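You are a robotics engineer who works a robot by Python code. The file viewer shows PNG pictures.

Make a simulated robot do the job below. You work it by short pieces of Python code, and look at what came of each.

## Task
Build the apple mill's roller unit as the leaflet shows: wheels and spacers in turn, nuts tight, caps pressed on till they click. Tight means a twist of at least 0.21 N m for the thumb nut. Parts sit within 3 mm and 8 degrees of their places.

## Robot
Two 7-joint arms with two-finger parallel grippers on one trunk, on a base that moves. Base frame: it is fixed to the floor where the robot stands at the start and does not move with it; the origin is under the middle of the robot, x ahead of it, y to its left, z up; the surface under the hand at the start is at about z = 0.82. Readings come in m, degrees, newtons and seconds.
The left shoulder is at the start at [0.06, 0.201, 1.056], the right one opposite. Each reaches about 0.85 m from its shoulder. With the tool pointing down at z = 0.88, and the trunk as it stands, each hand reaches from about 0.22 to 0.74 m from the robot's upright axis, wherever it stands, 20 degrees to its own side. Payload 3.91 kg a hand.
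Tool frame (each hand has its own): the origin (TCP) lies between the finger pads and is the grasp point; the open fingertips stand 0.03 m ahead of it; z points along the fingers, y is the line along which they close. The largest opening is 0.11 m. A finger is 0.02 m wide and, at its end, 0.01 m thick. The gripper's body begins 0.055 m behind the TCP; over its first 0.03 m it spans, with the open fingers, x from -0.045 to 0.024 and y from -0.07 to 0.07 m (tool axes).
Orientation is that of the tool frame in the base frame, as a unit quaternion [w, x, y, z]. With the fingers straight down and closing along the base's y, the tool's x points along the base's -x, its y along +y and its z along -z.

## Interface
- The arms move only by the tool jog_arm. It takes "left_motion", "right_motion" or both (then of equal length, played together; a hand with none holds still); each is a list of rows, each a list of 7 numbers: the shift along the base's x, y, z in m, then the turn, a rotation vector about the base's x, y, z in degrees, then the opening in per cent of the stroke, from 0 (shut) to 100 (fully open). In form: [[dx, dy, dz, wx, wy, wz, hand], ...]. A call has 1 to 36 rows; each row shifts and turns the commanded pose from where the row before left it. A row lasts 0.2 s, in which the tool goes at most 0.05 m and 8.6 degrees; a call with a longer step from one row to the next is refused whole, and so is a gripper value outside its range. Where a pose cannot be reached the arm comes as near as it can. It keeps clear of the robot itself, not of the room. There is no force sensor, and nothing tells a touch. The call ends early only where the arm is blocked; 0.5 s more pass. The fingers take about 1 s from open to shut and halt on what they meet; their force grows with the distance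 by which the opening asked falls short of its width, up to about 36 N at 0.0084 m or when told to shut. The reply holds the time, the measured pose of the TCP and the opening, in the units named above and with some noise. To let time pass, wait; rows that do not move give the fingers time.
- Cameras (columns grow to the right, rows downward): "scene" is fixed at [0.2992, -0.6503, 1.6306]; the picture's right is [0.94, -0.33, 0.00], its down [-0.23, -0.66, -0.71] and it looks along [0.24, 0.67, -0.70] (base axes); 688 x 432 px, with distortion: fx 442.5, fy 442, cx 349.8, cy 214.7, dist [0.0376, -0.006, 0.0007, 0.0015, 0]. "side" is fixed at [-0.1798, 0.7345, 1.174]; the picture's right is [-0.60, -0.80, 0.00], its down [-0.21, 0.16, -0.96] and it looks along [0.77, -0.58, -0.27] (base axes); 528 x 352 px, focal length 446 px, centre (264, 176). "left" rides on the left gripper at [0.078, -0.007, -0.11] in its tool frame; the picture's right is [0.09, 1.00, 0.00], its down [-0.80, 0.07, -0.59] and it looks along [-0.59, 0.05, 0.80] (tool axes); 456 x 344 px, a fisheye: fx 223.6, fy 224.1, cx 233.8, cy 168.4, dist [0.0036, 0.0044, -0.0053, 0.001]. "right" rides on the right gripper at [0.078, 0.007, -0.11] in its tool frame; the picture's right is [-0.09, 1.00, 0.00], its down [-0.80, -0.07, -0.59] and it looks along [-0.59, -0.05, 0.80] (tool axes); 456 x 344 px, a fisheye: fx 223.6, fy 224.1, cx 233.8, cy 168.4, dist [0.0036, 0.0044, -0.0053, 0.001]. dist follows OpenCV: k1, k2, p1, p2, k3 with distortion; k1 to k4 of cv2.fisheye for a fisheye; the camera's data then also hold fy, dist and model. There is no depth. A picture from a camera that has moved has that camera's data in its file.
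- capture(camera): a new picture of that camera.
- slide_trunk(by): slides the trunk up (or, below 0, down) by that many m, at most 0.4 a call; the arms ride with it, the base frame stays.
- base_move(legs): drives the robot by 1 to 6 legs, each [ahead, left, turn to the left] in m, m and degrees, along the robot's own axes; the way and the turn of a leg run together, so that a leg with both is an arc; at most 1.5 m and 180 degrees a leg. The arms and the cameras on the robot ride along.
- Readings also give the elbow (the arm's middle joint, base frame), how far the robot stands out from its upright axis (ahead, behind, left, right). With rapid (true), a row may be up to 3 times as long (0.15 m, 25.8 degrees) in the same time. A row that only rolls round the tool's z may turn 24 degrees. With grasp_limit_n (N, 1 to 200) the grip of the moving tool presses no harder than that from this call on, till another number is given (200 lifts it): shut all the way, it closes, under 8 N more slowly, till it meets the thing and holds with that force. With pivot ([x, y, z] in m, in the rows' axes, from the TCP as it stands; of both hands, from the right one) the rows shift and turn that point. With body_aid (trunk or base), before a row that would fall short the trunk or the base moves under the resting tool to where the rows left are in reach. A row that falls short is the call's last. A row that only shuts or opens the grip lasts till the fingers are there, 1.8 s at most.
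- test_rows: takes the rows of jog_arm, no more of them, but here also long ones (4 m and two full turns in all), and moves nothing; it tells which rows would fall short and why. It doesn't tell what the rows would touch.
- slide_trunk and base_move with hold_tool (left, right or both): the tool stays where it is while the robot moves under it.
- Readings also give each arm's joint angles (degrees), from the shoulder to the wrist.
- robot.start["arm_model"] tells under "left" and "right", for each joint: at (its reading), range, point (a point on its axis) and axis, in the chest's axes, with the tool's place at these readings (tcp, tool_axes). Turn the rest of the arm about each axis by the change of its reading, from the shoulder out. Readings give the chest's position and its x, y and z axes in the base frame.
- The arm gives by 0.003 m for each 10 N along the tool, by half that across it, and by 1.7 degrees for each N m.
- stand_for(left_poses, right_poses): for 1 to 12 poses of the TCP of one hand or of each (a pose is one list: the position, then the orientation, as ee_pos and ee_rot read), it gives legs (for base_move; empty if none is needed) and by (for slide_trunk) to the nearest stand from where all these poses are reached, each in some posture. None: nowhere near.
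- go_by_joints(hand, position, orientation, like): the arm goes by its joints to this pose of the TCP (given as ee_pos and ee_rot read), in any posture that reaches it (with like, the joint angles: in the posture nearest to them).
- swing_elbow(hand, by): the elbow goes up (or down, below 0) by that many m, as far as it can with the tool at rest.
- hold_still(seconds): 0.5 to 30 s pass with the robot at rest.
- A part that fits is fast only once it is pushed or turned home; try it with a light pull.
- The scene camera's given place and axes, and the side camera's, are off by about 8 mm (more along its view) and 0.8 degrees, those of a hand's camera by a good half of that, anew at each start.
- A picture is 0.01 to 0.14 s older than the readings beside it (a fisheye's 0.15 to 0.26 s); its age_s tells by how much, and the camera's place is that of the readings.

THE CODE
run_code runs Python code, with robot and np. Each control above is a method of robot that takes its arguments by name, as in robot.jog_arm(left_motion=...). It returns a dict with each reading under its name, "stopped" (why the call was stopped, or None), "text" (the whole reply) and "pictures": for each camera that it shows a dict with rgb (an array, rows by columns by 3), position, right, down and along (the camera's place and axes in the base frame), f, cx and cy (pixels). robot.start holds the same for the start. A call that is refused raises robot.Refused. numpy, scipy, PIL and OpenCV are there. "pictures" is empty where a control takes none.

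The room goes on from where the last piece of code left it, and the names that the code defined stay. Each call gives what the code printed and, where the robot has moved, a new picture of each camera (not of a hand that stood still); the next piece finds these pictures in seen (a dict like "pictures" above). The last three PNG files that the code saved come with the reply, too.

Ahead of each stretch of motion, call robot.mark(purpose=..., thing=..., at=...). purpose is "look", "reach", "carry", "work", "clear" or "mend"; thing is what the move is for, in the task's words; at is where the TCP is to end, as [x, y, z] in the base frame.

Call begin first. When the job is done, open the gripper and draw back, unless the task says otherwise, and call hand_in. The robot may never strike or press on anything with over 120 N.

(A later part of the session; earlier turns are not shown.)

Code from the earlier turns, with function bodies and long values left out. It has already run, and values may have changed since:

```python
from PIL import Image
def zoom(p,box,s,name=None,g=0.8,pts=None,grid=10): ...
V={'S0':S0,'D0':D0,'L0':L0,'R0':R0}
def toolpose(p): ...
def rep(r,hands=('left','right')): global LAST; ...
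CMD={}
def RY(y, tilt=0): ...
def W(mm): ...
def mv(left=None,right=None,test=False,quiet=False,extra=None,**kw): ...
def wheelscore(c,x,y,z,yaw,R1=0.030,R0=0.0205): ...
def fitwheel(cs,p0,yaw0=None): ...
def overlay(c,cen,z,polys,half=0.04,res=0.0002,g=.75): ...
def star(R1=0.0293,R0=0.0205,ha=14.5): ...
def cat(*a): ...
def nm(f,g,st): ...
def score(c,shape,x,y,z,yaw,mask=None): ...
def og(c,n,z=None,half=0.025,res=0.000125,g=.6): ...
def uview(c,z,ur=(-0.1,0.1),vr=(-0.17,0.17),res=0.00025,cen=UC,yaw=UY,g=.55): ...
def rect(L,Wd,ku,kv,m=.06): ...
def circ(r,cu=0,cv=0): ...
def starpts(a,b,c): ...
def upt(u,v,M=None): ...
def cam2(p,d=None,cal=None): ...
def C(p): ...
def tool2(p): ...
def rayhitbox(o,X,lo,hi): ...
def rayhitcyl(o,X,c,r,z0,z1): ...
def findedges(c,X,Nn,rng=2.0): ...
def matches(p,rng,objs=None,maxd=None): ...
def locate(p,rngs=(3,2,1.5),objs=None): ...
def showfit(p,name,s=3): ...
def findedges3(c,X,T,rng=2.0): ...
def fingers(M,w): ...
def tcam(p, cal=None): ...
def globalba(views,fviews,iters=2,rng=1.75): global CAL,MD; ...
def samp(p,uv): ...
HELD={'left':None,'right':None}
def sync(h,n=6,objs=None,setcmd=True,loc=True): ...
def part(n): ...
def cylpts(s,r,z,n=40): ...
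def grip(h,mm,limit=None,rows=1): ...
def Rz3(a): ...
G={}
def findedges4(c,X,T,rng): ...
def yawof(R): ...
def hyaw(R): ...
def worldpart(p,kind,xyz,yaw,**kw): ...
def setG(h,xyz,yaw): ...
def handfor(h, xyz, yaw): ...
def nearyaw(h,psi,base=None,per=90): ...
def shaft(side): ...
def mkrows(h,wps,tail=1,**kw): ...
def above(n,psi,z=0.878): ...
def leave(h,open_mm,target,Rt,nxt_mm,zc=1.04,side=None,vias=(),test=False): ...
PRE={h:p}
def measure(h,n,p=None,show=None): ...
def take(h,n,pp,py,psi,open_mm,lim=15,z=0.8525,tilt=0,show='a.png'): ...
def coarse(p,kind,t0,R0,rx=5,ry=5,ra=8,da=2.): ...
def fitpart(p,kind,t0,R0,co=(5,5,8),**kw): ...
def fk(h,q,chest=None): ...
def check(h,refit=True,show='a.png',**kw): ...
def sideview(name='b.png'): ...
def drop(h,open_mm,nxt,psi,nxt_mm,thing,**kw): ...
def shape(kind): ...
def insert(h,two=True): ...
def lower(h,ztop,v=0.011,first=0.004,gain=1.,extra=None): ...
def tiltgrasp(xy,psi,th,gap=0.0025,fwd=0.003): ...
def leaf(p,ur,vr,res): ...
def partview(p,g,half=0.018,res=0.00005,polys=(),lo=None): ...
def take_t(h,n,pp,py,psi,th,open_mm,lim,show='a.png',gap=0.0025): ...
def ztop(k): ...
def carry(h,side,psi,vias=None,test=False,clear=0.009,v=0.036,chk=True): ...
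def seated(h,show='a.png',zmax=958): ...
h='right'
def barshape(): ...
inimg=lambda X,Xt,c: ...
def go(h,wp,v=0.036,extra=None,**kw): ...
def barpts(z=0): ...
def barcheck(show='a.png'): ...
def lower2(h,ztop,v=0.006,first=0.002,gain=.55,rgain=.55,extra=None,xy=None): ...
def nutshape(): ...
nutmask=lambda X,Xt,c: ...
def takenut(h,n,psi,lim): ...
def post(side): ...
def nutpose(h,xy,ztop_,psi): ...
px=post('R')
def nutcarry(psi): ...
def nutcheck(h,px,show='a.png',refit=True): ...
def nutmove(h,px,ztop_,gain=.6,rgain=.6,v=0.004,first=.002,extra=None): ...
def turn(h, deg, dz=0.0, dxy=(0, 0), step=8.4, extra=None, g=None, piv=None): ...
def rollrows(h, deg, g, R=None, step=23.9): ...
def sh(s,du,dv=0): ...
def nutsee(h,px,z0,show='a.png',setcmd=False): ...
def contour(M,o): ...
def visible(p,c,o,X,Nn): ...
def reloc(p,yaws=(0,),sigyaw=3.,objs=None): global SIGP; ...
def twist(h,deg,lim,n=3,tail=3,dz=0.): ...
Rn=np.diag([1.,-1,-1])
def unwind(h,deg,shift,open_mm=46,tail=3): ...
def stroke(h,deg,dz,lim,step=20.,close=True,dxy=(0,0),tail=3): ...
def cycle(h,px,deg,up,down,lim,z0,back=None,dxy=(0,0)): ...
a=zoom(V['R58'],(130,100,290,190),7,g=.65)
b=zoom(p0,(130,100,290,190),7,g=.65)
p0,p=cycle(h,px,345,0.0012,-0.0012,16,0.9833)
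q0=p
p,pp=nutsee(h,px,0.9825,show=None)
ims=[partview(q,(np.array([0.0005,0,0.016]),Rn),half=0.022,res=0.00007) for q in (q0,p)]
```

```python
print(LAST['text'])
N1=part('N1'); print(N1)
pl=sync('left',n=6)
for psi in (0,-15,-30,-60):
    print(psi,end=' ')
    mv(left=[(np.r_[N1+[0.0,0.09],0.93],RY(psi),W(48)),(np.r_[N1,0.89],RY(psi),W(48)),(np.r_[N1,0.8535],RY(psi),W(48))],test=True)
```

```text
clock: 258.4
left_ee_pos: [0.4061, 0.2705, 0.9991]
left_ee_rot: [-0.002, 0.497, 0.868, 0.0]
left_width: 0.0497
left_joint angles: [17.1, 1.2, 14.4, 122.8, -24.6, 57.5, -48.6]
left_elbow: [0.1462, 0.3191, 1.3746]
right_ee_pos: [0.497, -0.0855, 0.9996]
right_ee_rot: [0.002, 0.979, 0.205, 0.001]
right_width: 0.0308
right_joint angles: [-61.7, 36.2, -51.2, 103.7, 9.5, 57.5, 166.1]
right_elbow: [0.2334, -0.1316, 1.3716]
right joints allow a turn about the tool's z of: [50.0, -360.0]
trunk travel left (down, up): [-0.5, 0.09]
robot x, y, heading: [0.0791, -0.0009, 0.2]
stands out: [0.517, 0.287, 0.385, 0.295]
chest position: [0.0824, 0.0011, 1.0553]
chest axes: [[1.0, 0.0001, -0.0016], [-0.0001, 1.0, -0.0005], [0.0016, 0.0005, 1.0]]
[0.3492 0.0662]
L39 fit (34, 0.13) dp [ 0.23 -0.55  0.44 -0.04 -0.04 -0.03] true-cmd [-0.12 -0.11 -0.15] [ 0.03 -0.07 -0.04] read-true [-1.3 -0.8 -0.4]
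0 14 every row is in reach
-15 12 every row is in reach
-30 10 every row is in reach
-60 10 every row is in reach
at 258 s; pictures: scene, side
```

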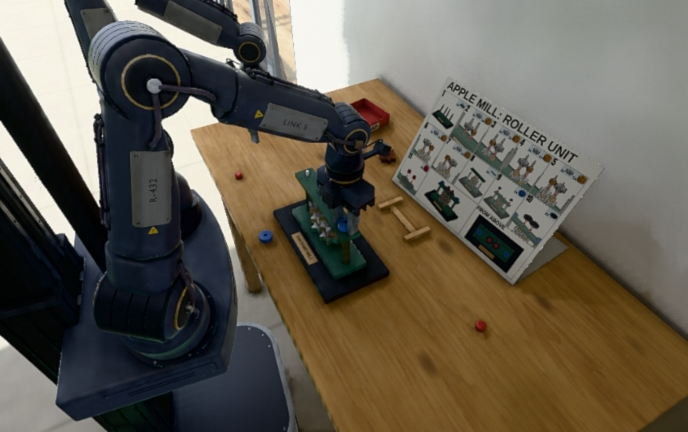

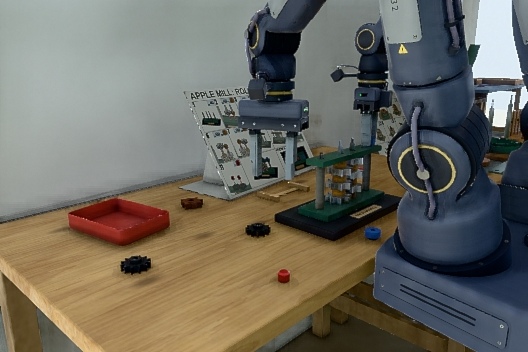

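```python
C2=np.array([0.706,-0.3075])
robot.mark(purpose='clear',thing='thumb nut on the right post',at=[0.4985,-0.085,1.035])
grip('right',44); HELD['right']=None
t,R=tool2(p); CMD['right'][0]=t-[0,0,0.001]; CMD['right'][1]=RY(-157.0)
p0=CMD['right'][0]
rw=[(np.r_[p0[:2],1.03],RY(-150),None),(np.r_[p0[:2]+[0.025,-0.03],1.045],RY(-128),None),(np.r_[0.64,-0.24,1.01],RY(-62),W(36)),(np.r_[C2+[-0.006,0.006],0.93],RY(-27),None),(np.r_[C2,0.885],RY(-20),None)]
lw=[(np.r_[0.385,0.24,0.995],RY(-52),W(48)),(np.r_[0.353,0.11,0.955],RY(-20),None),(np.r_[N1+[0,0.004],0.92],RY(-10),None),(np.r_[N1,0.885],RY(-10),None)]
robot.mark(purpose='reach',thing='second thumb nut (left hand); the right hand goes to wait over a cap',at=[float(N1[0]),float(N1[1]),0.885])
r=mv(left=lw,right=rw)
PRE['left']=sync('left',n=10); PRE['right']=sync('right',n=16)
```

```text
t 260.0 stopped None
  right [0.4965, -0.0854, 0.9994] [0.002, 0.98, 0.2, 0.0] w 0.0439 j [-61.8, 36.3, -51.3, 103.7, 9.6, 57.5, 166.6]
t 265.3 stopped None
  left [0.3496, 0.0662, 0.8862] [0.002, 0.088, 0.996, -0.001] w 0.048 j [-18.2, 32.4, 17.7, 135.1, -48.7, 35.6, 69.4]
  right [0.7049, -0.3064, 0.8856] [0.0, 0.171, 0.985, 0.001] w 0.0361 j [0.2, 56.9, -18.6, 56.7, -4.6, 64.1, 11.5]
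L40 fit (36, 0.14) dp [ 0.42 -1.01 -0.8  -0.06 -0.01  0.08] true-cmd [ 1.87 -0.57 -0.27] [-0.12 -0.32 -0.02] read-true [-1.4  0.5  1.5]
R65 fit None dp [0. 0. 0. 0. 0. 0.] true-cmd [-1.    1.82  1.42] [0.09 0.02 0.24] read-true [-0.1 -0.7 -0.8]
at 265 s; pictures: scene, right, left, side
```

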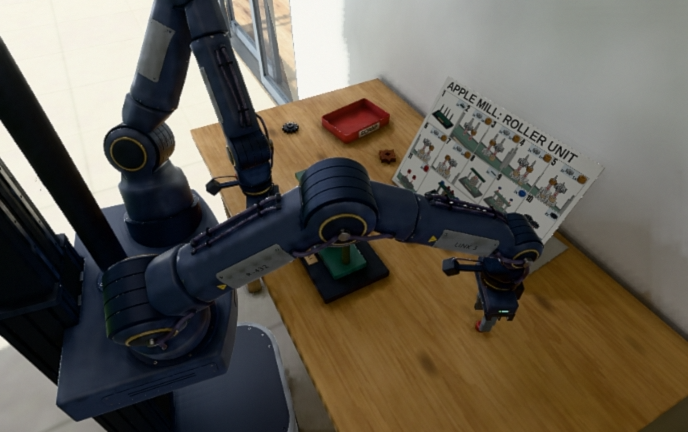

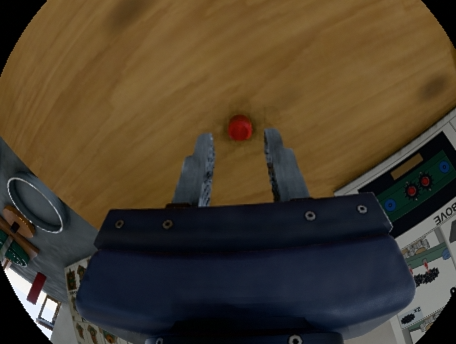

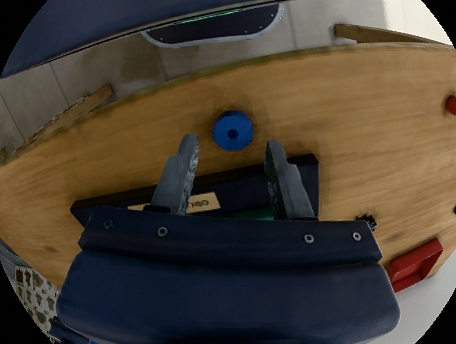

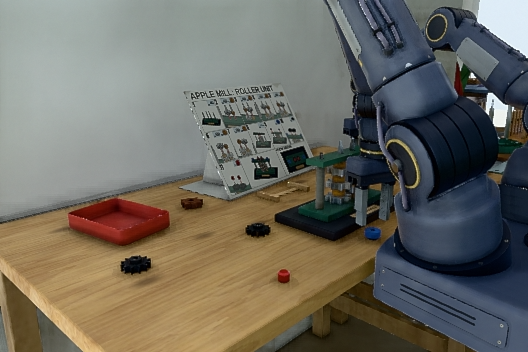

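```python
h='left'; px=post('L')
p=takenut(h,'N1',-10,22)
```

```text
coarse [-0.2 -0.2 -0. ] 0.0
  part fit d [ 0.16  0.31  0.12 -0.   -0.   -0.  ] n 49 med 0.25 in tool [ 2.28  0.39 47.56]
[0.3491 0.0664 0.8372]
t 267.4 stopped None
  left [0.3484, 0.0664, 0.8535] [-0.003, 0.086, 0.996, 0.001] w 0.0292 j [-21.1, 38.5, 11.8, 135.4, -56.0, 29.8, 75.7]
L41 fit None dp [0. 0. 0. 0. 0. 0.] true-cmd [-0.4  -0.42  0.33] [0.01 0.27 0.05] read-true [-0.3  0.5 -0.3]
  coarse [-0.9 -0.2  0. ] 0.0
  part fit d [-0.03  0.34  0.45 -0.   -0.01  0.  ] n 43 med 0.24 in tool [ 0.94 -0.02 15.88]
at 267 s; pictures: scene, left, side, a.png, b.png
```

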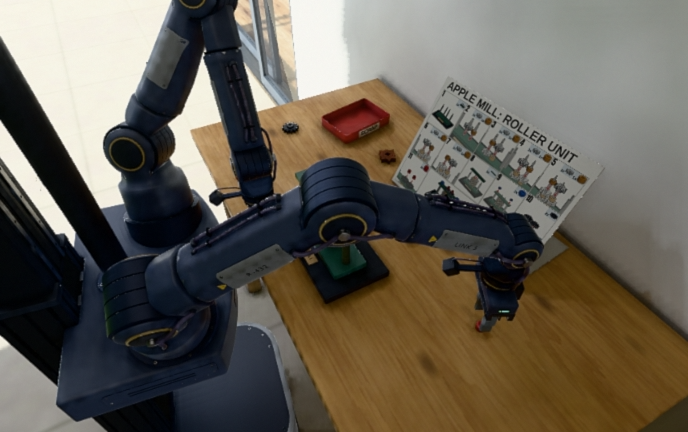

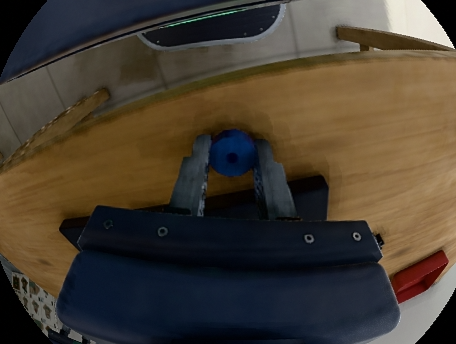

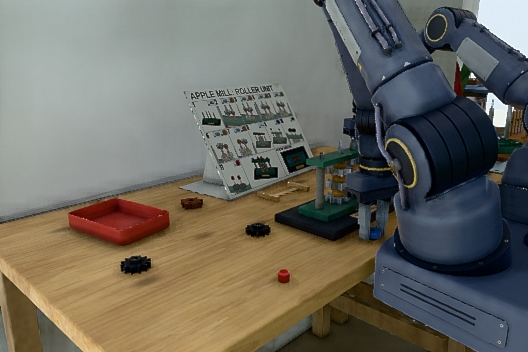

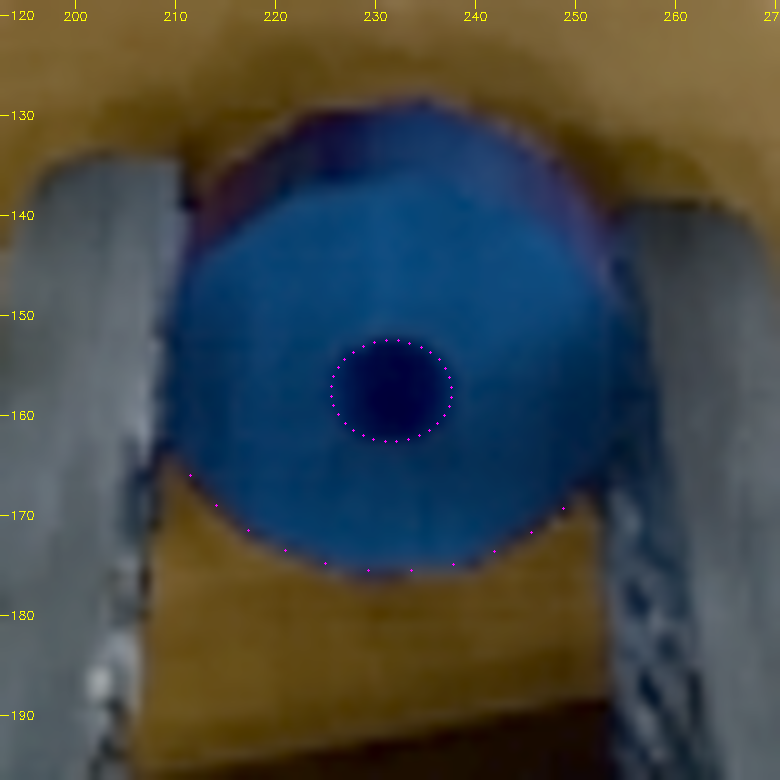

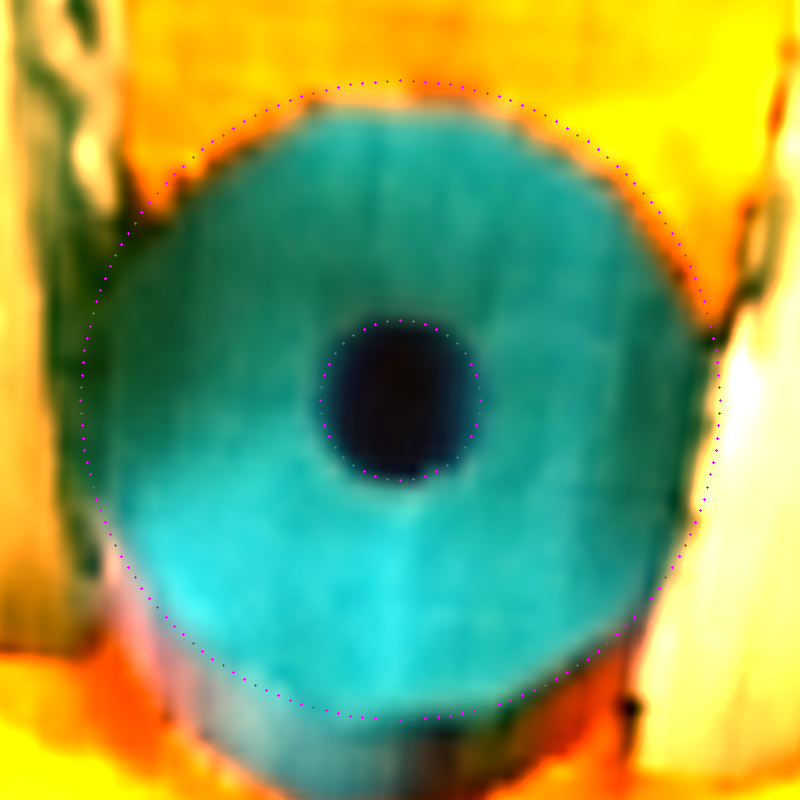

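```python
def nutcarry(psi):
    p0=CMD[h][0]; pt,Rt=nutpose(h,px,0.977+0.018+0.009,psi)
    return [(p0+[0,0,0.04],RY(-10),None),(np.r_[p0[:2]+[0.012,0.004],0.965],RY(5),None),(np.r_[0.41,0.085,1.032],RY(55),None),(np.r_[pt[:2]-[0.006,0.001],1.033],RY(psi-8),None),(pt,Rt,None)]
for psi in (105,120,135):
    wp=nutcarry(psi); mv(left=wp,test=True)
    rows=[list(wp[0][0]-CMD[h][0])+[0,0,0,0],list(wp[2][0]-wp[0][0])+[0,0,65,0],list(wp[-1][0]-wp[2][0])+[0,0,psi-55,0],[0,0,0,0,0,-115,0],[0,0,0,0,0,-115,0],[0,0,0,0,0,-115,0],[0,0,0,0,0,-15,0]]
    print(robot.test_rows(left_motion=[[float(x) for x in r_] for r_ in rows])['text'])
print(robot.start['arm_model']['left'])
```

```text
19 every row is in reach
every row is in reach
21 every row is in reach
every row is in reach
23 every row is in reach
every row is in reach
{'at': [27.06, -19.72, 9.11, 101.93, -15.94, 91.03, -19.51], 'range': [[-129.0, 129.0], [-84.0, 118.0], [-147.0, 147.0], [2.0, 152.0], [-164.0, 164.0], [-115.0, 115.0], [-172.0, 172.0]], 'point': [[0.0594, 0.1456, -0.1508], [0.0593, 0.2007, 0.0004], [0.0287, 0.2188, 0.0954], [-0.0425, 0.2609, 0.317], [0.0516, 0.2942, 0.3189], [0.2515, 0.3651, 0.3229], [0.2515, 0.3651, 0.2529]], 'axis': [[-0.0007, 0.3423, 0.9396], [-0.4548, 0.8367, -0.3051], [0.3011, -0.178, -0.9368], [-0.3164, 0.9081, -0.2742], [-0.9424, -0.334, -0.0188], [-0.334, 0.9426, 0.0004], [-0.0006, -0.0007, 1.0]], 'slides': [False, False, False, False, False, False, False], 'tcp': [0.2516, 0.3652, 0.1179], 'tool_axes': [[-1.0, 0.0, -0.0006], [0.0, 1.0, 0.0007], [0.0006, 0.0007, -1.0]]}
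at 267 s; pictures: scene, side
```

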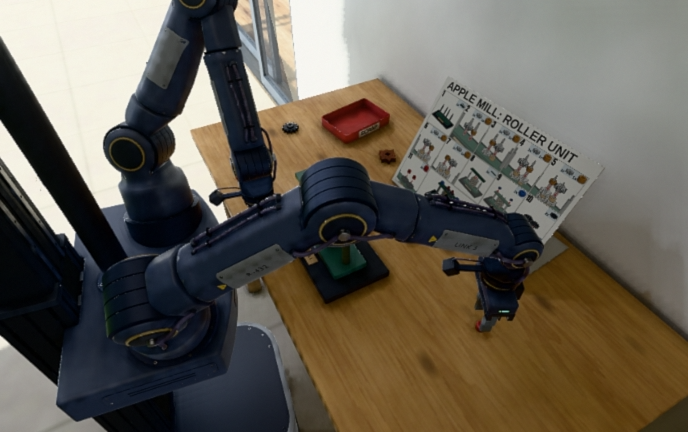

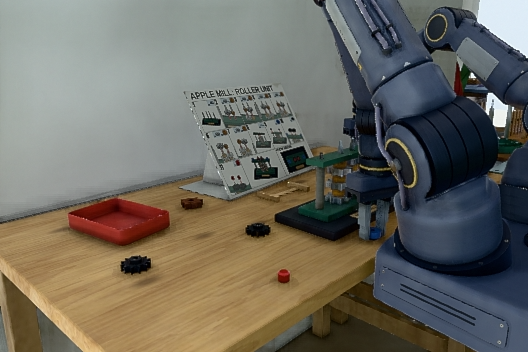

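```python
psi=135
wp=nutcarry(psi)
rows=[list(wp[0][0]-CMD[h][0])+[0,0,0,0],list(wp[2][0]-wp[0][0])+[0,0,65,0],list(wp[-1][0]-wp[2][0]-[0,0,.018])+[0,0,psi-55,0]]+[[0,0,0,0,0,-120,0]]*3+[[0,0,0,0,0,-15,0]]*5
print(robot.test_rows(left_motion=[[float(x) for x in r_] for r_ in rows])['text'])
robot.mark(purpose='carry',thing='thumb nut onto the left post',at=[float(px[0]),float(px[1]),1.005])
r=go(h,wp); print(r['text'])
p=nutcheck(h,px); showfit(p,'b.png')
```

```text
left hand would fall short: row 9, 10, 11 (row 9: joint 6, 7 at its end (1 is at the shoulder); short by 0.002 m and 16.0 degrees; another posture of the arm reaches the last pose; with body_aid the robot looks for a place from which the rows are in reach)
t 272.7 stopped None
  left [0.4688, 0.0977, 1.0199] [0.002, 0.924, -0.382, 0.002] w 0.0292 j [-22.8, 20.0, 3.1, 108.2, -21.6, 62.2, 172.9]
clock: 272.7
left_ee_pos: [0.4688, 0.0977, 1.0199]
left_ee_rot: [0.002, 0.924, -0.382, 0.002]
left_width: 0.0292
left_joint angles: [-22.8, 20.0, 3.1, 108.2, -21.6, 62.2, 172.9]
left_elbow: [0.2454, 0.2676, 1.3706]
right_ee_pos: [0.705, -0.3064, 0.8858]
right_ee_rot: [0.0, 0.171, 0.985, 0.001]
right_width: 0.0361
right_joint angles: [0.2, 56.9, -18.6, 56.7, -4.6, 64.1, 11.5]
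right_elbow: [0.422, -0.2714, 1.2305]
left joints allow a turn about the tool's z of: [360.0, 0.0]
trunk travel left (down, up): [-0.5, 0.09]
robot x, y, heading: [0.0791, -0.0009, 0.2]
stands out: [0.672, 0.287, 0.338, 0.367]
chest position: [0.0819, 0.0001, 1.0555]
chest axes: [[1.0, 0.0001, -0.0023], [-0.0001, 1.0, 0.0003], [0.0023, -0.0003, 1.0]]
L42 fit (46, 0.28) dp [ 1.61 -0.59 -0.15  0.05  0.03 -0.03] true-cmd [1.75 0.27 0.32] [-0.09 -0.18  0.21] read-true [-1.5  0.3 -0.3]
  part fit d [-0.24 -0.    0.33  0.   -0.01  0.  ] n 43 med 0.24 in tool [ 1.18 -0.07 15.55]
  nut-post [   2.01    0.11 1004.66] psi 135.21 tilt [-0.18  0.08]
at 273 s; pictures: scene, left, side, a.png, b.png
```

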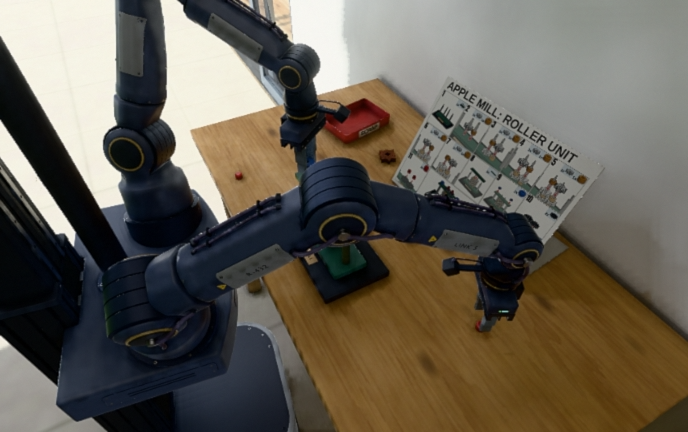

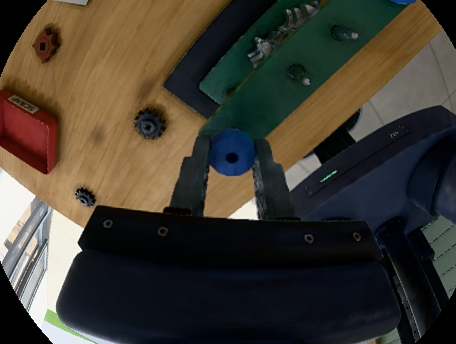

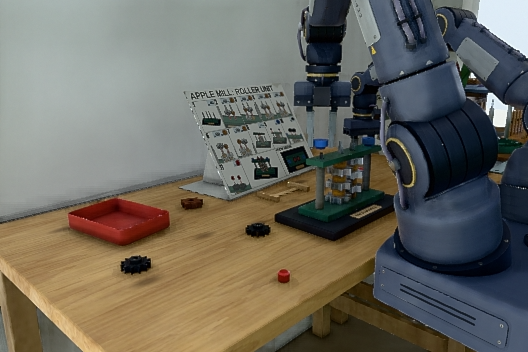

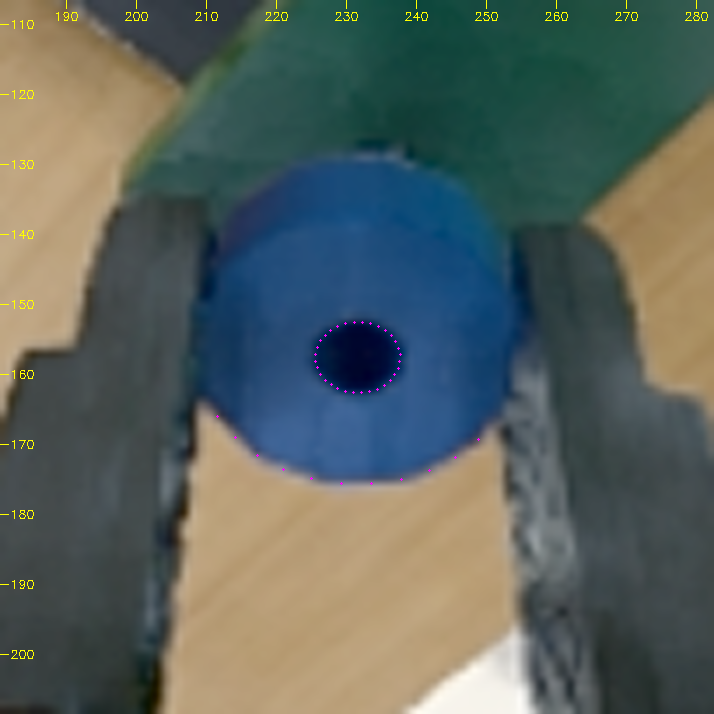

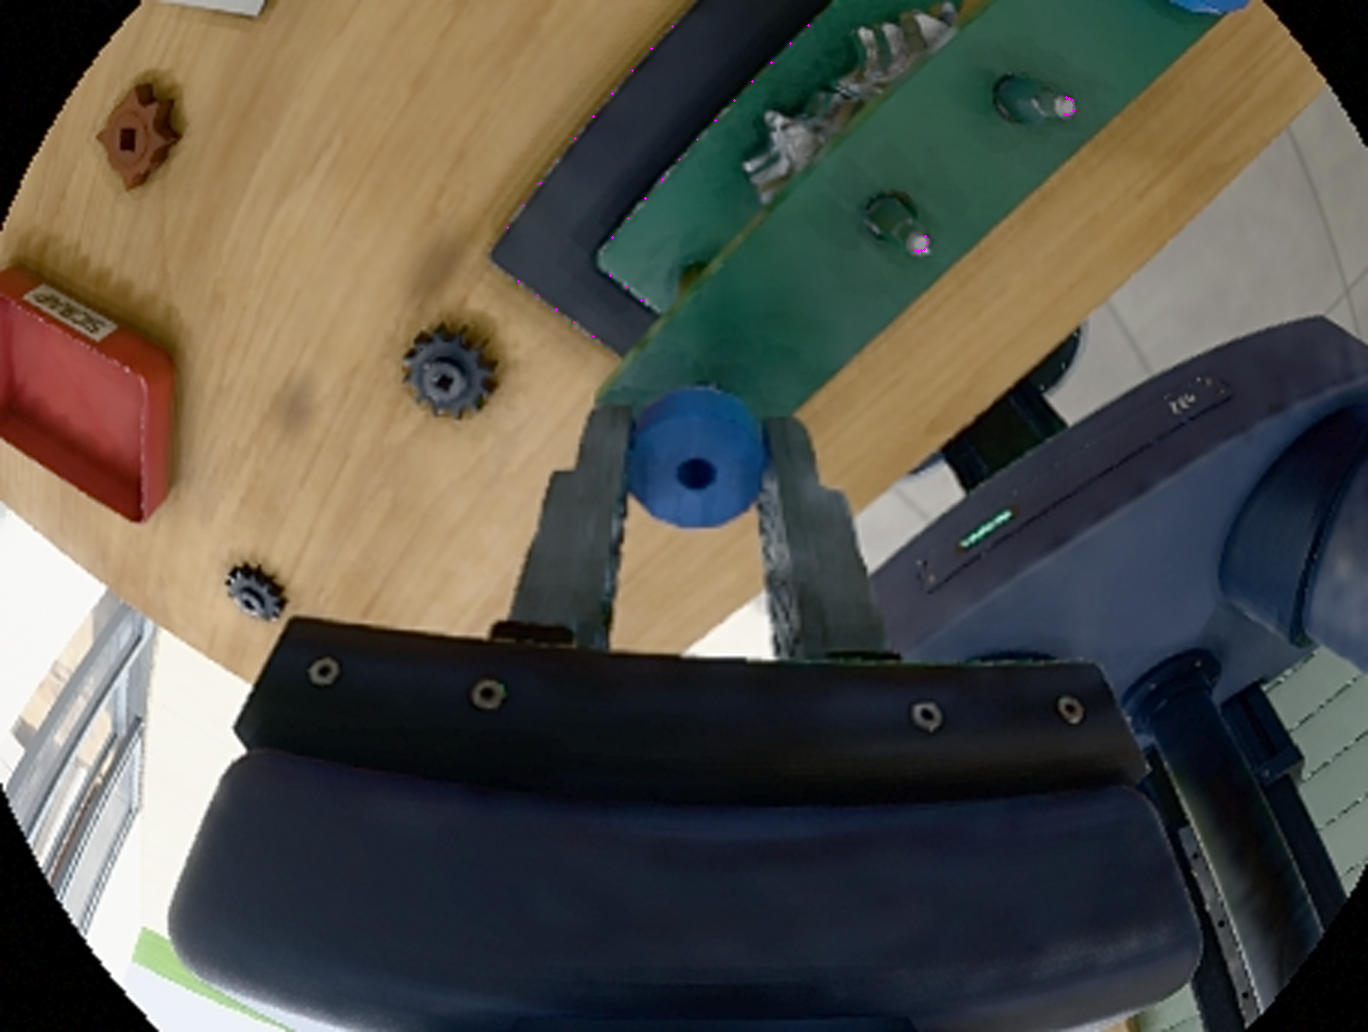

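```python
r=nutmove(h,px,0.9972,gain=.75)
p=nutcheck(h,px,refit=False)
```

```text
t 273.8 stopped None
  left [0.4686, 0.0978, 1.0112] [0.002, 0.924, -0.382, 0.002] w 0.0292 j [-22.7, 20.6, 2.9, 109.2, -21.9, 60.6, 173.2]
L43 fit (43, 0.19) dp [ 0.84 -1.65  1.8  -0.1  -0.34 -0.05] true-cmd [-0.51 -0.35  1.48] [-0.37 -0.56 -0.14] read-true [ 0.3  0.9 -3. ]
  part fit d [-0.21  0.05  0.31  0.   -0.01  0.  ] n 43 med 0.25 in tool [ 1.39 -0.06 15.25]
  nut-post [  0.29  -0.58 999.  ] psi 135.08 tilt [-0.64  0.4 ]
at 274 s; pictures: scene, left, side, a.png
```

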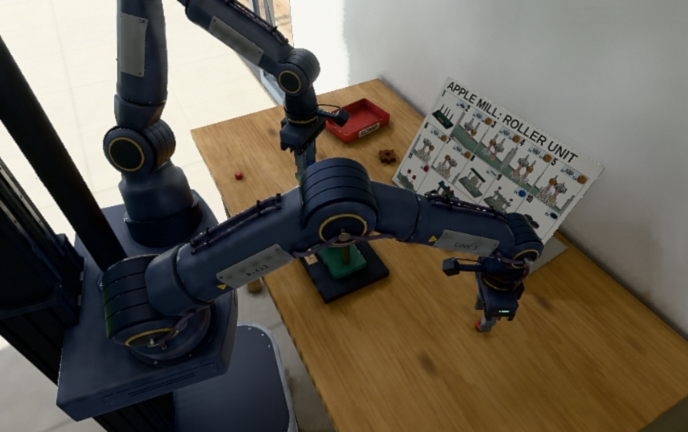

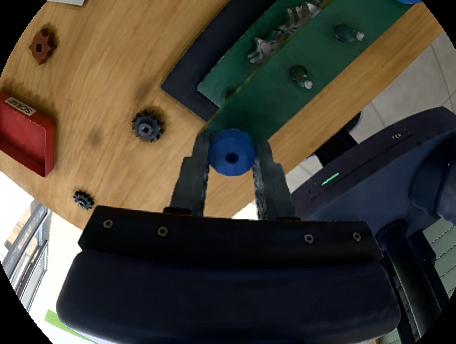

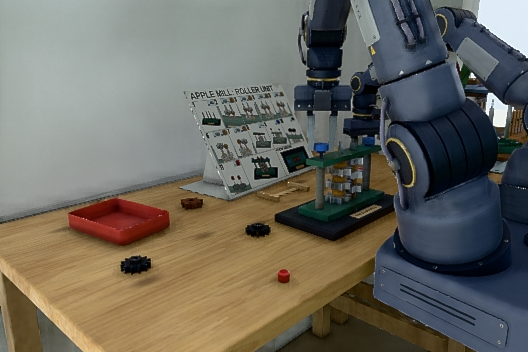

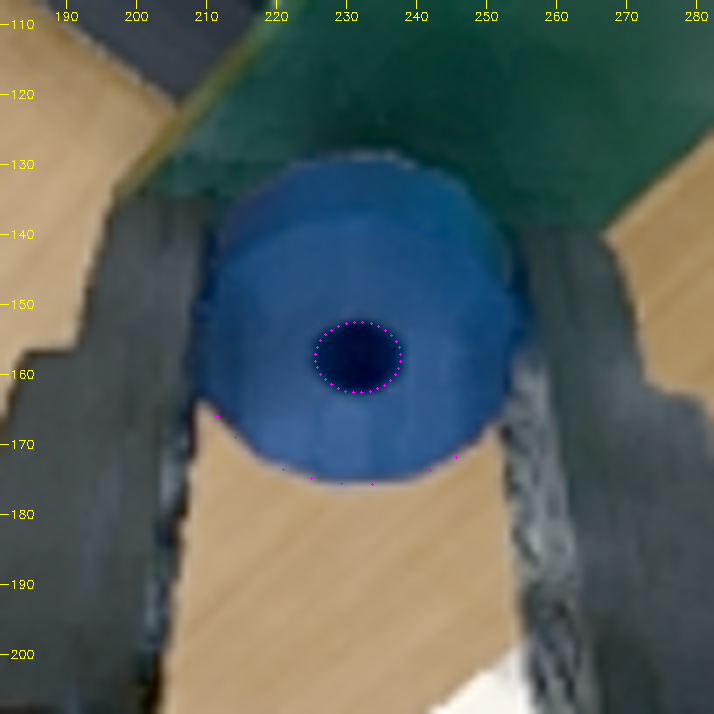

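```python
CMD[h][0][2]=1.0122; CMD[h][1]=RY(135.1)
t,R=CMD[h][:2]; cur=t+R@G[h][0]
r=mv(left=[(t+[0,0.0002,0.9862-cur[2]],None,None)],v=0.004,tail=3) if False else robot.jog_arm(left_motion=[[0,0.0001,-0.0025,0,0,0,0],[0,0.0001,-0.003,0,0,0,0],[0,0,-0.003,0,0,0,0],[0,0,-0.002,0,0,0,0]]+[[0]*7]*3)
CMD[h][0]=t+[0,0.0002,-0.0105]; rep(r,(h,)); print('cmd nut top',cur[2]-0.0105)
p,pp=nutsee(h,px,0.989)
```

```text
t 275.3 stopped None
  left [0.4668, 0.0959, 1.0036] [0.001, 0.924, -0.382, 0.003] w 0.029 j [-24.9, 21.2, -0.1, 110.1, -21.3, 58.7, 172.5]
cmd nut top 0.9861482918925355
L44 fit (47, 0.27) dp [ 0.85 -1.23 -0.52  0.05  0.01  0.05] true-cmd [-0.37  0.21  1.99] [-0.21 -0.25  0.07] read-true [-1.1 -1.4 -0.1]
  part fit d [ 0.13 -0.28 -0.26 -0.   -0.   -0.  ] n 43 med 0.25 in tool [ 1.73 -0.17 14.96]
  nut [469.35  96.19 988.74] -post [ 0.13 -0.28] tcp [ 467.94   97.35 1003.69] psi 135.17 cmd psi 135.1
at 275 s; pictures: scene, left, side, a.png
```

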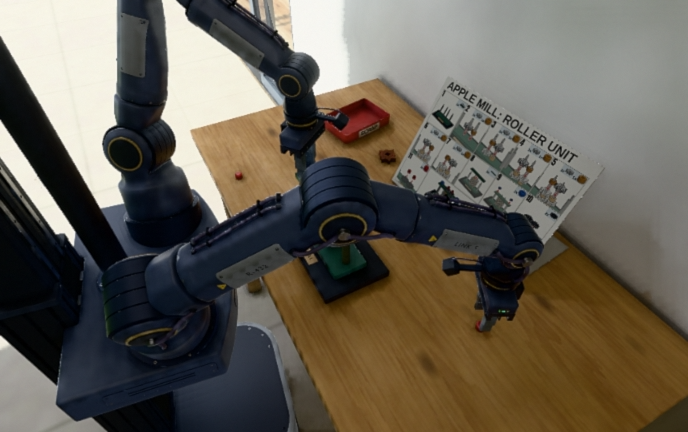

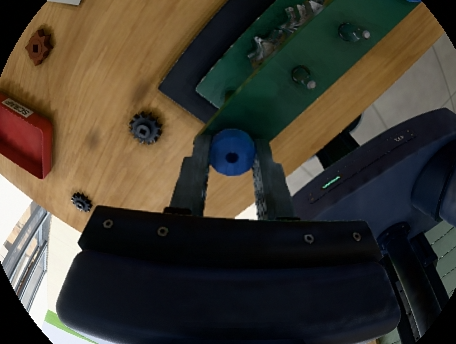

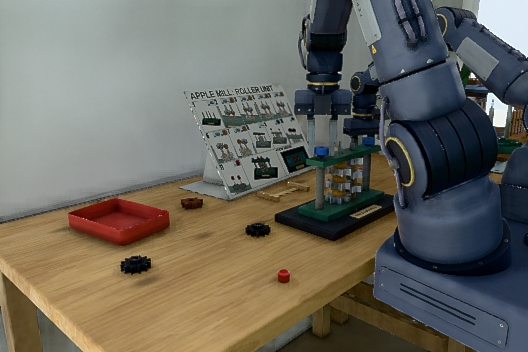

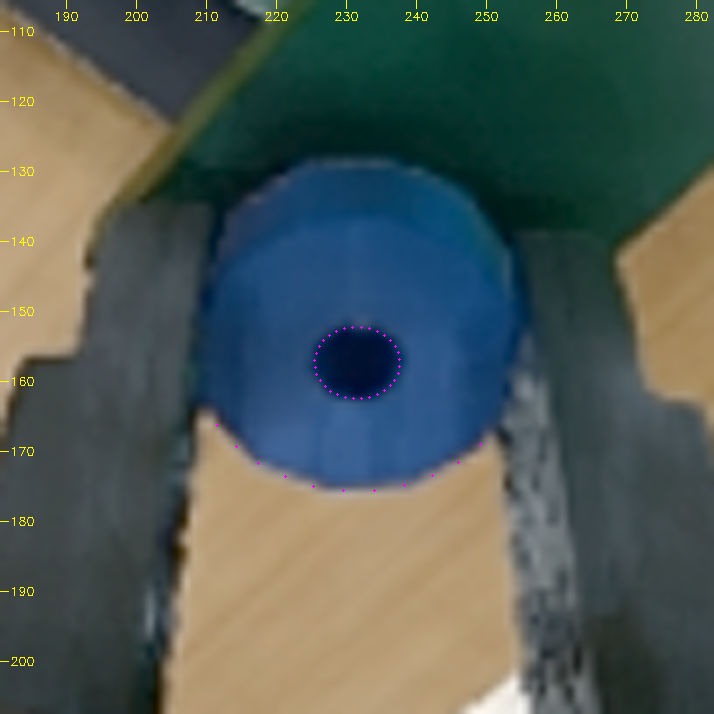

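```python
G[h]=(np.array([0.0015,-0.0001,0.0153]),G[h][1])
robot.mark(purpose='work',thing='thumb nut on the left post',at=[float(px[0]),float(px[1]),1.002])
t,R,g=CMD[h]; pv=R@G[h][0]; deg=378
rows=[[0,0,-0.0012]+list(R[:,2]*8)+[0]]+rollrows(h,deg-16,0,step=17)+[[0,0,0]+list(R[:,2]*8)+[0]]+[[0]*7]*3
rows=[[float(x) for x in r_] for r_ in rows]
try:
    r=robot.jog_arm(left_motion=rows,pivot=[float(x) for x in pv]); Q=Rz3(-deg); CMD[h]=[t+pv+[0,0,-0.0012]-Q@pv,Q@R,0.]; rep(r,(h,))
except robot.Refused as e:
    print('refused',e); r=turn(h,189,dz=-0.0006); r=turn(h,189,dz=-0.0006); robot.hold_still(seconds=0.5)
print(r['text'])
p,pp=nutsee(h,px,0.987)
```

```text
t 280.8 stopped None
  left [0.4677, 0.0975, 1.002] [-0.001, 0.853, -0.521, 0.001] w 0.029 j [28.4, 48.0, 77.6, 110.0, -59.0, 86.5, -172.2]
clock: 280.8
left_ee_pos: [0.4677, 0.0975, 1.002]
left_ee_rot: [-0.001, 0.853, -0.521, 0.001]
left_width: 0.029
left_joint angles: [28.4, 48.0, 77.6, 110.0, -59.0, 86.5, -172.2]
left_elbow: [0.3622, 0.3933, 1.2291]
right_ee_pos: [0.7038, -0.3068, 0.8872]
right_ee_rot: [0.0, 0.171, 0.985, 0.001]
right_width: 0.0361
right_joint angles: [0.2, 56.9, -18.6, 56.7, -4.6, 64.1, 11.5]
right_elbow: [0.422, -0.2714, 1.2305]
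left joints allow a turn about the tool's z of: [10.0, -360.0]
trunk travel left (down, up): [-0.5, 0.09]
robot x, y, heading: [0.0791, -0.0009, 0.2]
stands out: [0.672, 0.287, 0.463, 0.367]
chest position: [0.0819, 0.0003, 1.0558]
chest axes: [[1.0, 0.0002, -0.0023], [-0.0002, 1.0, 0.0001], [0.0023, -0.0001, 1.0]]
L45 fit (34, 0.12) dp [ 0.73 -1.21  0.03  0.09  0.06 -0.01] true-cmd [ 0.16 -0.7   2.7 ] [ 0.22 -0.18  0.18] read-true [-1.1  0.8 -1.2]
  part fit d [ 0.29 -1.15  1.2   0.    0.   -0.  ] n 42 med 0.24 in tool [ 1.6   0.11 14.99]
  nut [469.51  95.32 988.2 ] -post [ 0.29 -1.15] tcp [ 468.82   96.74 1003.2 ] psi 117.28 cmd psi 117.1
at 281 s; pictures: scene, left, side, a.png
```

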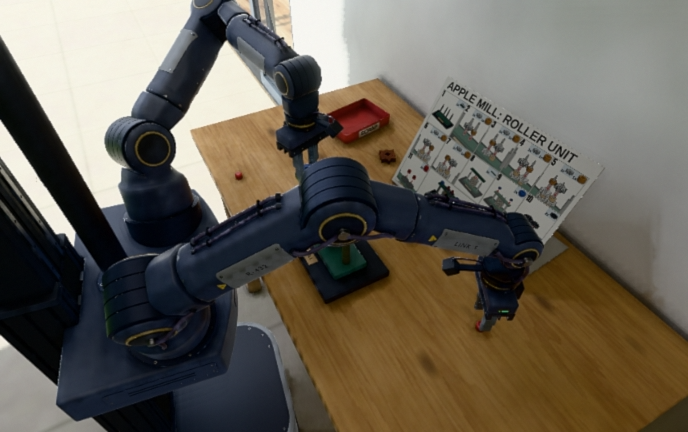

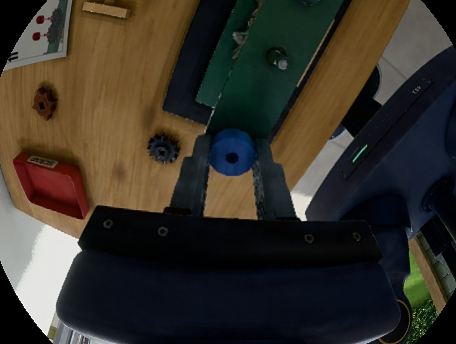

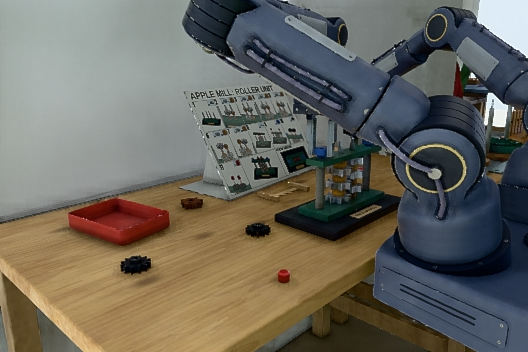

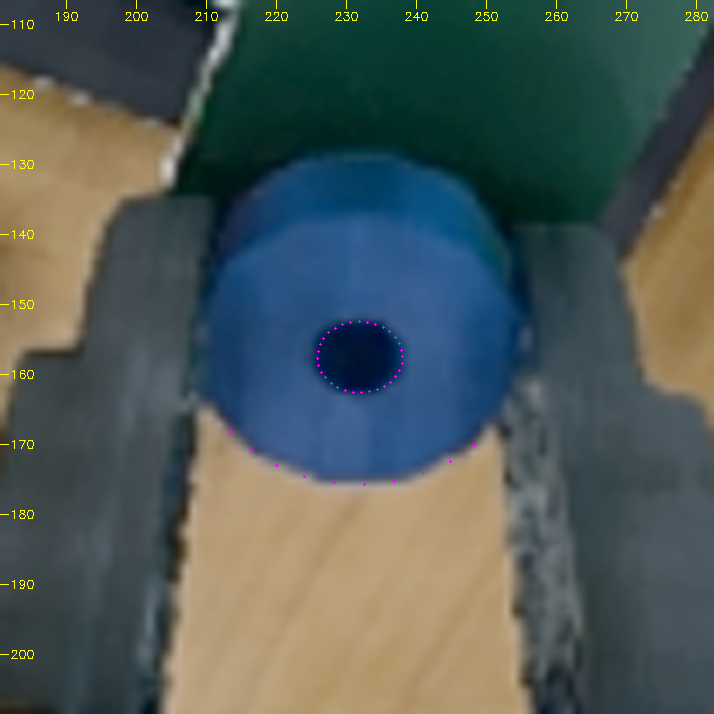

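```python
d=px-CMD[h][0][:2]; print(d*1e3)
p0,p=cycle(h,px,375,0.0012,-0.0015,16,0.987,dxy=tuple(d))
```

```text
[ 0.5478 -0.9704]
t 285.8 stopped None
  left [0.4678, 0.0969, 1.0025] [0.001, 0.915, -0.404, 0.002] w 0.0463 j [-19.6, 21.6, 6.2, 110.0, -23.7, 59.5, 172.0]
L46 fit (40, 0.13) dp [ 0.86 -2.09  1.92 -0.06 -0.33 -0.06] true-cmd [-0.95 -0.88  3.38] [-0.14 -0.39  0.08] read-true [-0.5  1.3 -2.6]
  part fit d [-0.24 -1.45  3.29  0.    0.    0.  ] n 49 med 0.26 in tool [ 0.8 -0.1 14.8]
  nut [468.98  95.03 990.29] -post [-0.24 -1.45] tcp [ 468.26   95.59 1005.08] psi 132.18 cmd psi 132.1
t 291.8 stopped None
  left [0.4671, 0.0962, 1.0007] [-0.001, 0.853, -0.522, 0.002] w 0.0308 j [28.2, 48.0, 77.4, 110.0, -59.0, 86.4, -172.3]
L47 fit (32, 0.14) dp [ 1.41 -0.87 -0.45  0.15  0.14  0.12] true-cmd [-0.39  0.19  0.74] [0.22 0.03 0.06] read-true [-1.7 -0.5 -0.2]
  part fit d [ 0.32 -0.8   0.61  0.    0.    0.  ] n 44 med 0.26 in tool [ 1.25 -0.16 14.83]
  nut [469.54  95.68 986.11] -post [ 0.32 -0.8 ] tcp [ 468.83   96.66 1000.94] psi 117.16 cmd psi 117.1
raw psi 132.24642866554836 117.04052898420417
at 292 s; pictures: scene, side, a.png
```

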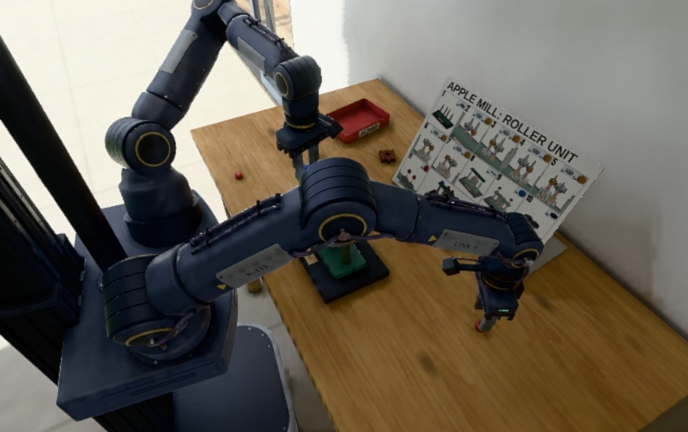

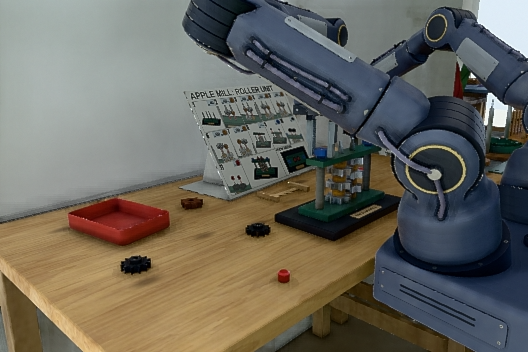

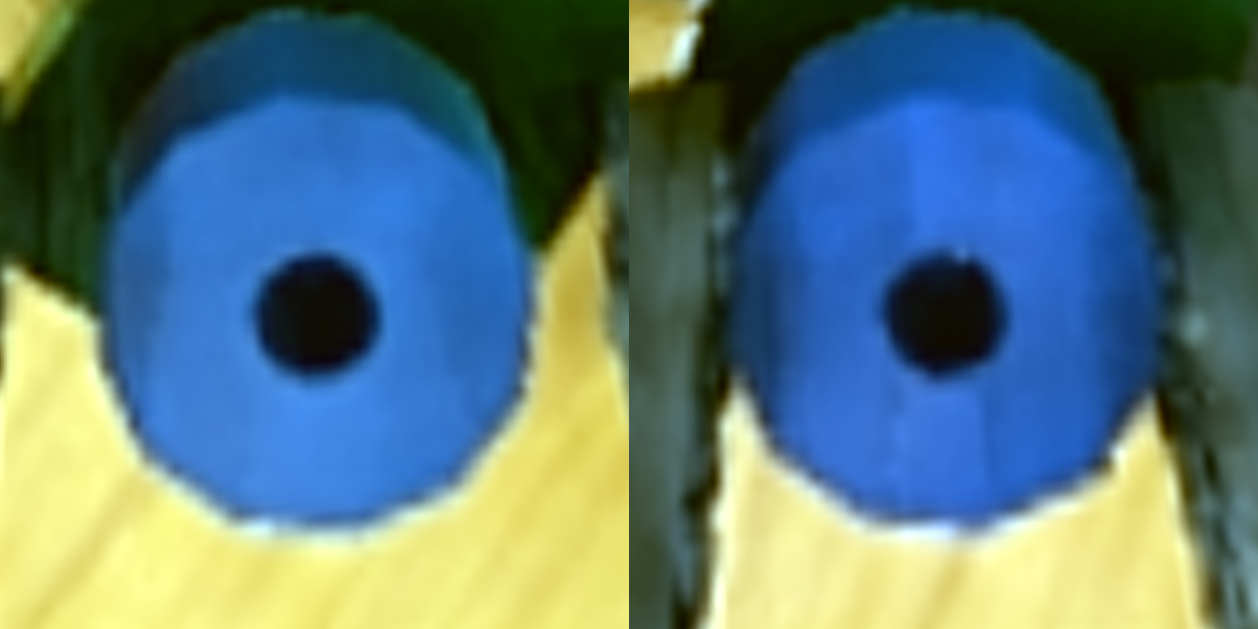

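```python
p0,p=cycle(h,px,375,0.0005,-0.0015,16,0.9857)
```

```text
t 296.8 stopped None
  left [0.4669, 0.0961, 1.0007] [0.0, 0.915, -0.404, 0.001] w 0.0457 j [-19.7, 21.7, 6.1, 110.1, -23.8, 59.4, 172.1]
L48 fit (44, 0.22) dp [ 0.2  -1.26 -0.4   0.06 -0.07 -0.06] true-cmd [-0.92  0.26 -0.03] [ 0.14 -0.18  0.09] read-true [-1.4 -0.6  0. ]
  part fit d [ 0.35 -0.75  0.43  0.    0.    0.  ] n 48 med 0.23 in tool [ 1.6  -0.2  14.54]
  nut [469.57  95.72 986.13] -post [ 0.35 -0.75] tcp [ 468.3    96.73 1000.67] psi 132.19 cmd psi 132.1
t 302.8 stopped None
  left [0.4684, 0.0981, 1.0] [-0.002, 0.855, -0.519, -0.002] w 0.0312 j [27.9, 48.3, 76.8, 109.9, -59.3, 86.4, -171.8]
L49 fit (34, 0.13) dp [ 0.93 -0.57 -0.45 -0.06 -0.03  0.02] true-cmd [-0.42  0.63  0.45] [ 0.29 -0.04  0.35] read-true [-0.4  1.   0.3]
  part fit d [ 0.4  -0.63  0.84 -0.    0.   -0.  ] n 43 med 0.23 in tool [ 1.57 -0.1  14.6 ]
  nut [469.62  95.84 985.04] -post [ 0.4  -0.63] tcp [468.8   97.11 999.65] psi 117.45 cmd psi 117.1
raw psi 132.2489419804877 117.43648168128655
at 303 s; pictures: scene, side, a.png
```

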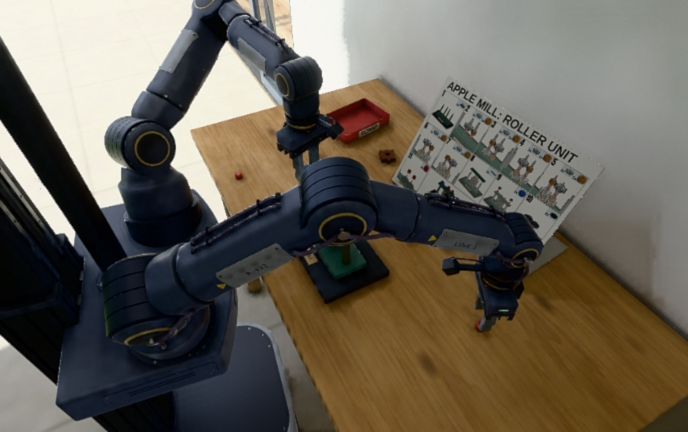

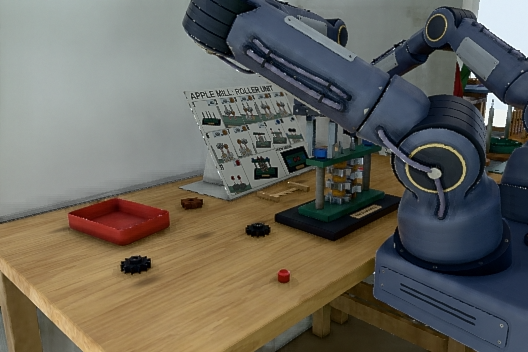

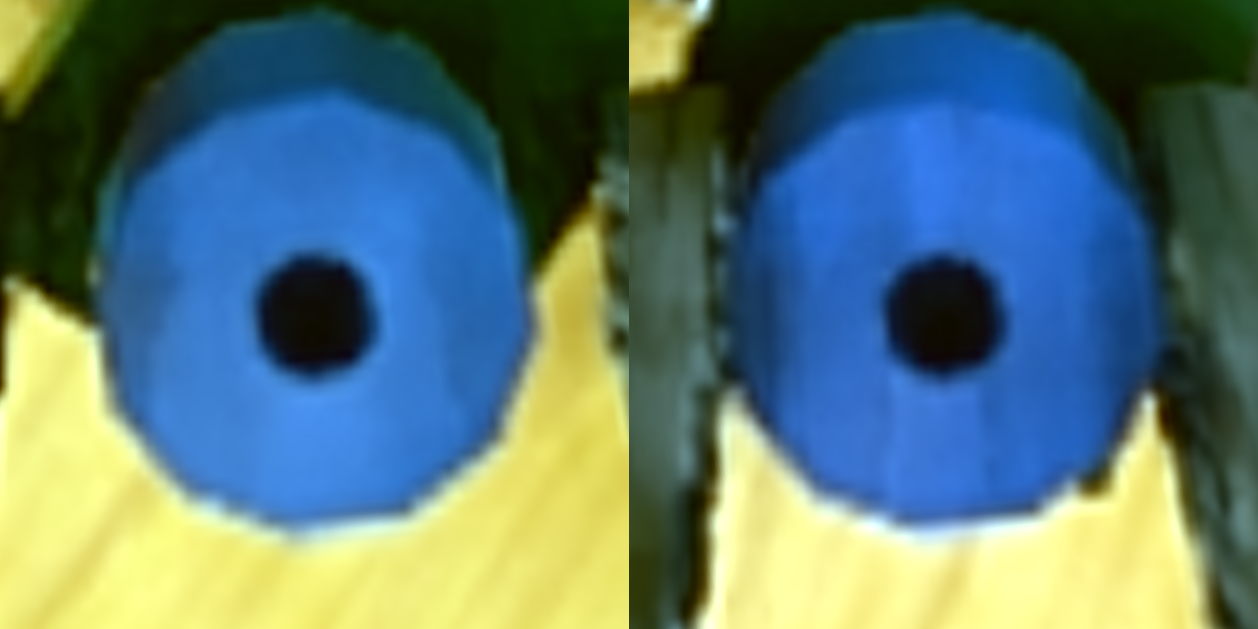

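```python
p0,p=cycle(h,px,375,0.0005,-0.0013,16,0.9843)
```

```text
t 307.8 stopped None
  left [0.4687, 0.0976, 1.0002] [0.0, 0.914, -0.405, 0.0] w 0.0458 j [-20.3, 21.9, 5.4, 110.0, -23.6, 59.3, 171.9]
L50 fit (46, 0.25) dp [ 2.1  -0.27  0.01  0.01 -0.04  0.03] true-cmd [-0.13 -0.08  0.37] [ 0.07 -0.04  0.26] read-true [-0.4  1.2  0.1]
  part fit d [ 0.48 -0.65  1.    0.    0.   -0.  ] n 48 med 0.25 in tool [ 0.83 -0.05 14.77]
  nut [469.7   95.82 985.3 ] -post [ 0.48 -0.65] tcp [ 469.09   96.39 1000.07] psi 132.36 cmd psi 132.1
t 314.2 stopped None
  left [0.4671, 0.0972, 0.9992] [-0.001, 0.855, -0.519, 0.0] w 0.0293 j [28.2, 48.1, 77.1, 110.2, -59.2, 86.2, -171.7]
L51 fit (35, 0.12) dp [ 0.85 -1.11  0.88  0.04 -0.08  0.03] true-cmd [-0.55  0.31  0.71] [ 0.3  -0.17  0.38] read-true [-1.6  0.4  0.1]
  part fit d [ 0.43 -0.98  1.39  0.    0.   -0.  ] n 42 med 0.22 in tool [ 1.65 -0.2  14.72]
  nut [469.65  95.49 984.39] -post [ 0.43 -0.98] tcp [468.66  96.78 999.11] psi 117.48 cmd psi 117.1
raw psi 132.33862468417223 117.44679158303077
at 314 s; pictures: scene, side, a.png
```

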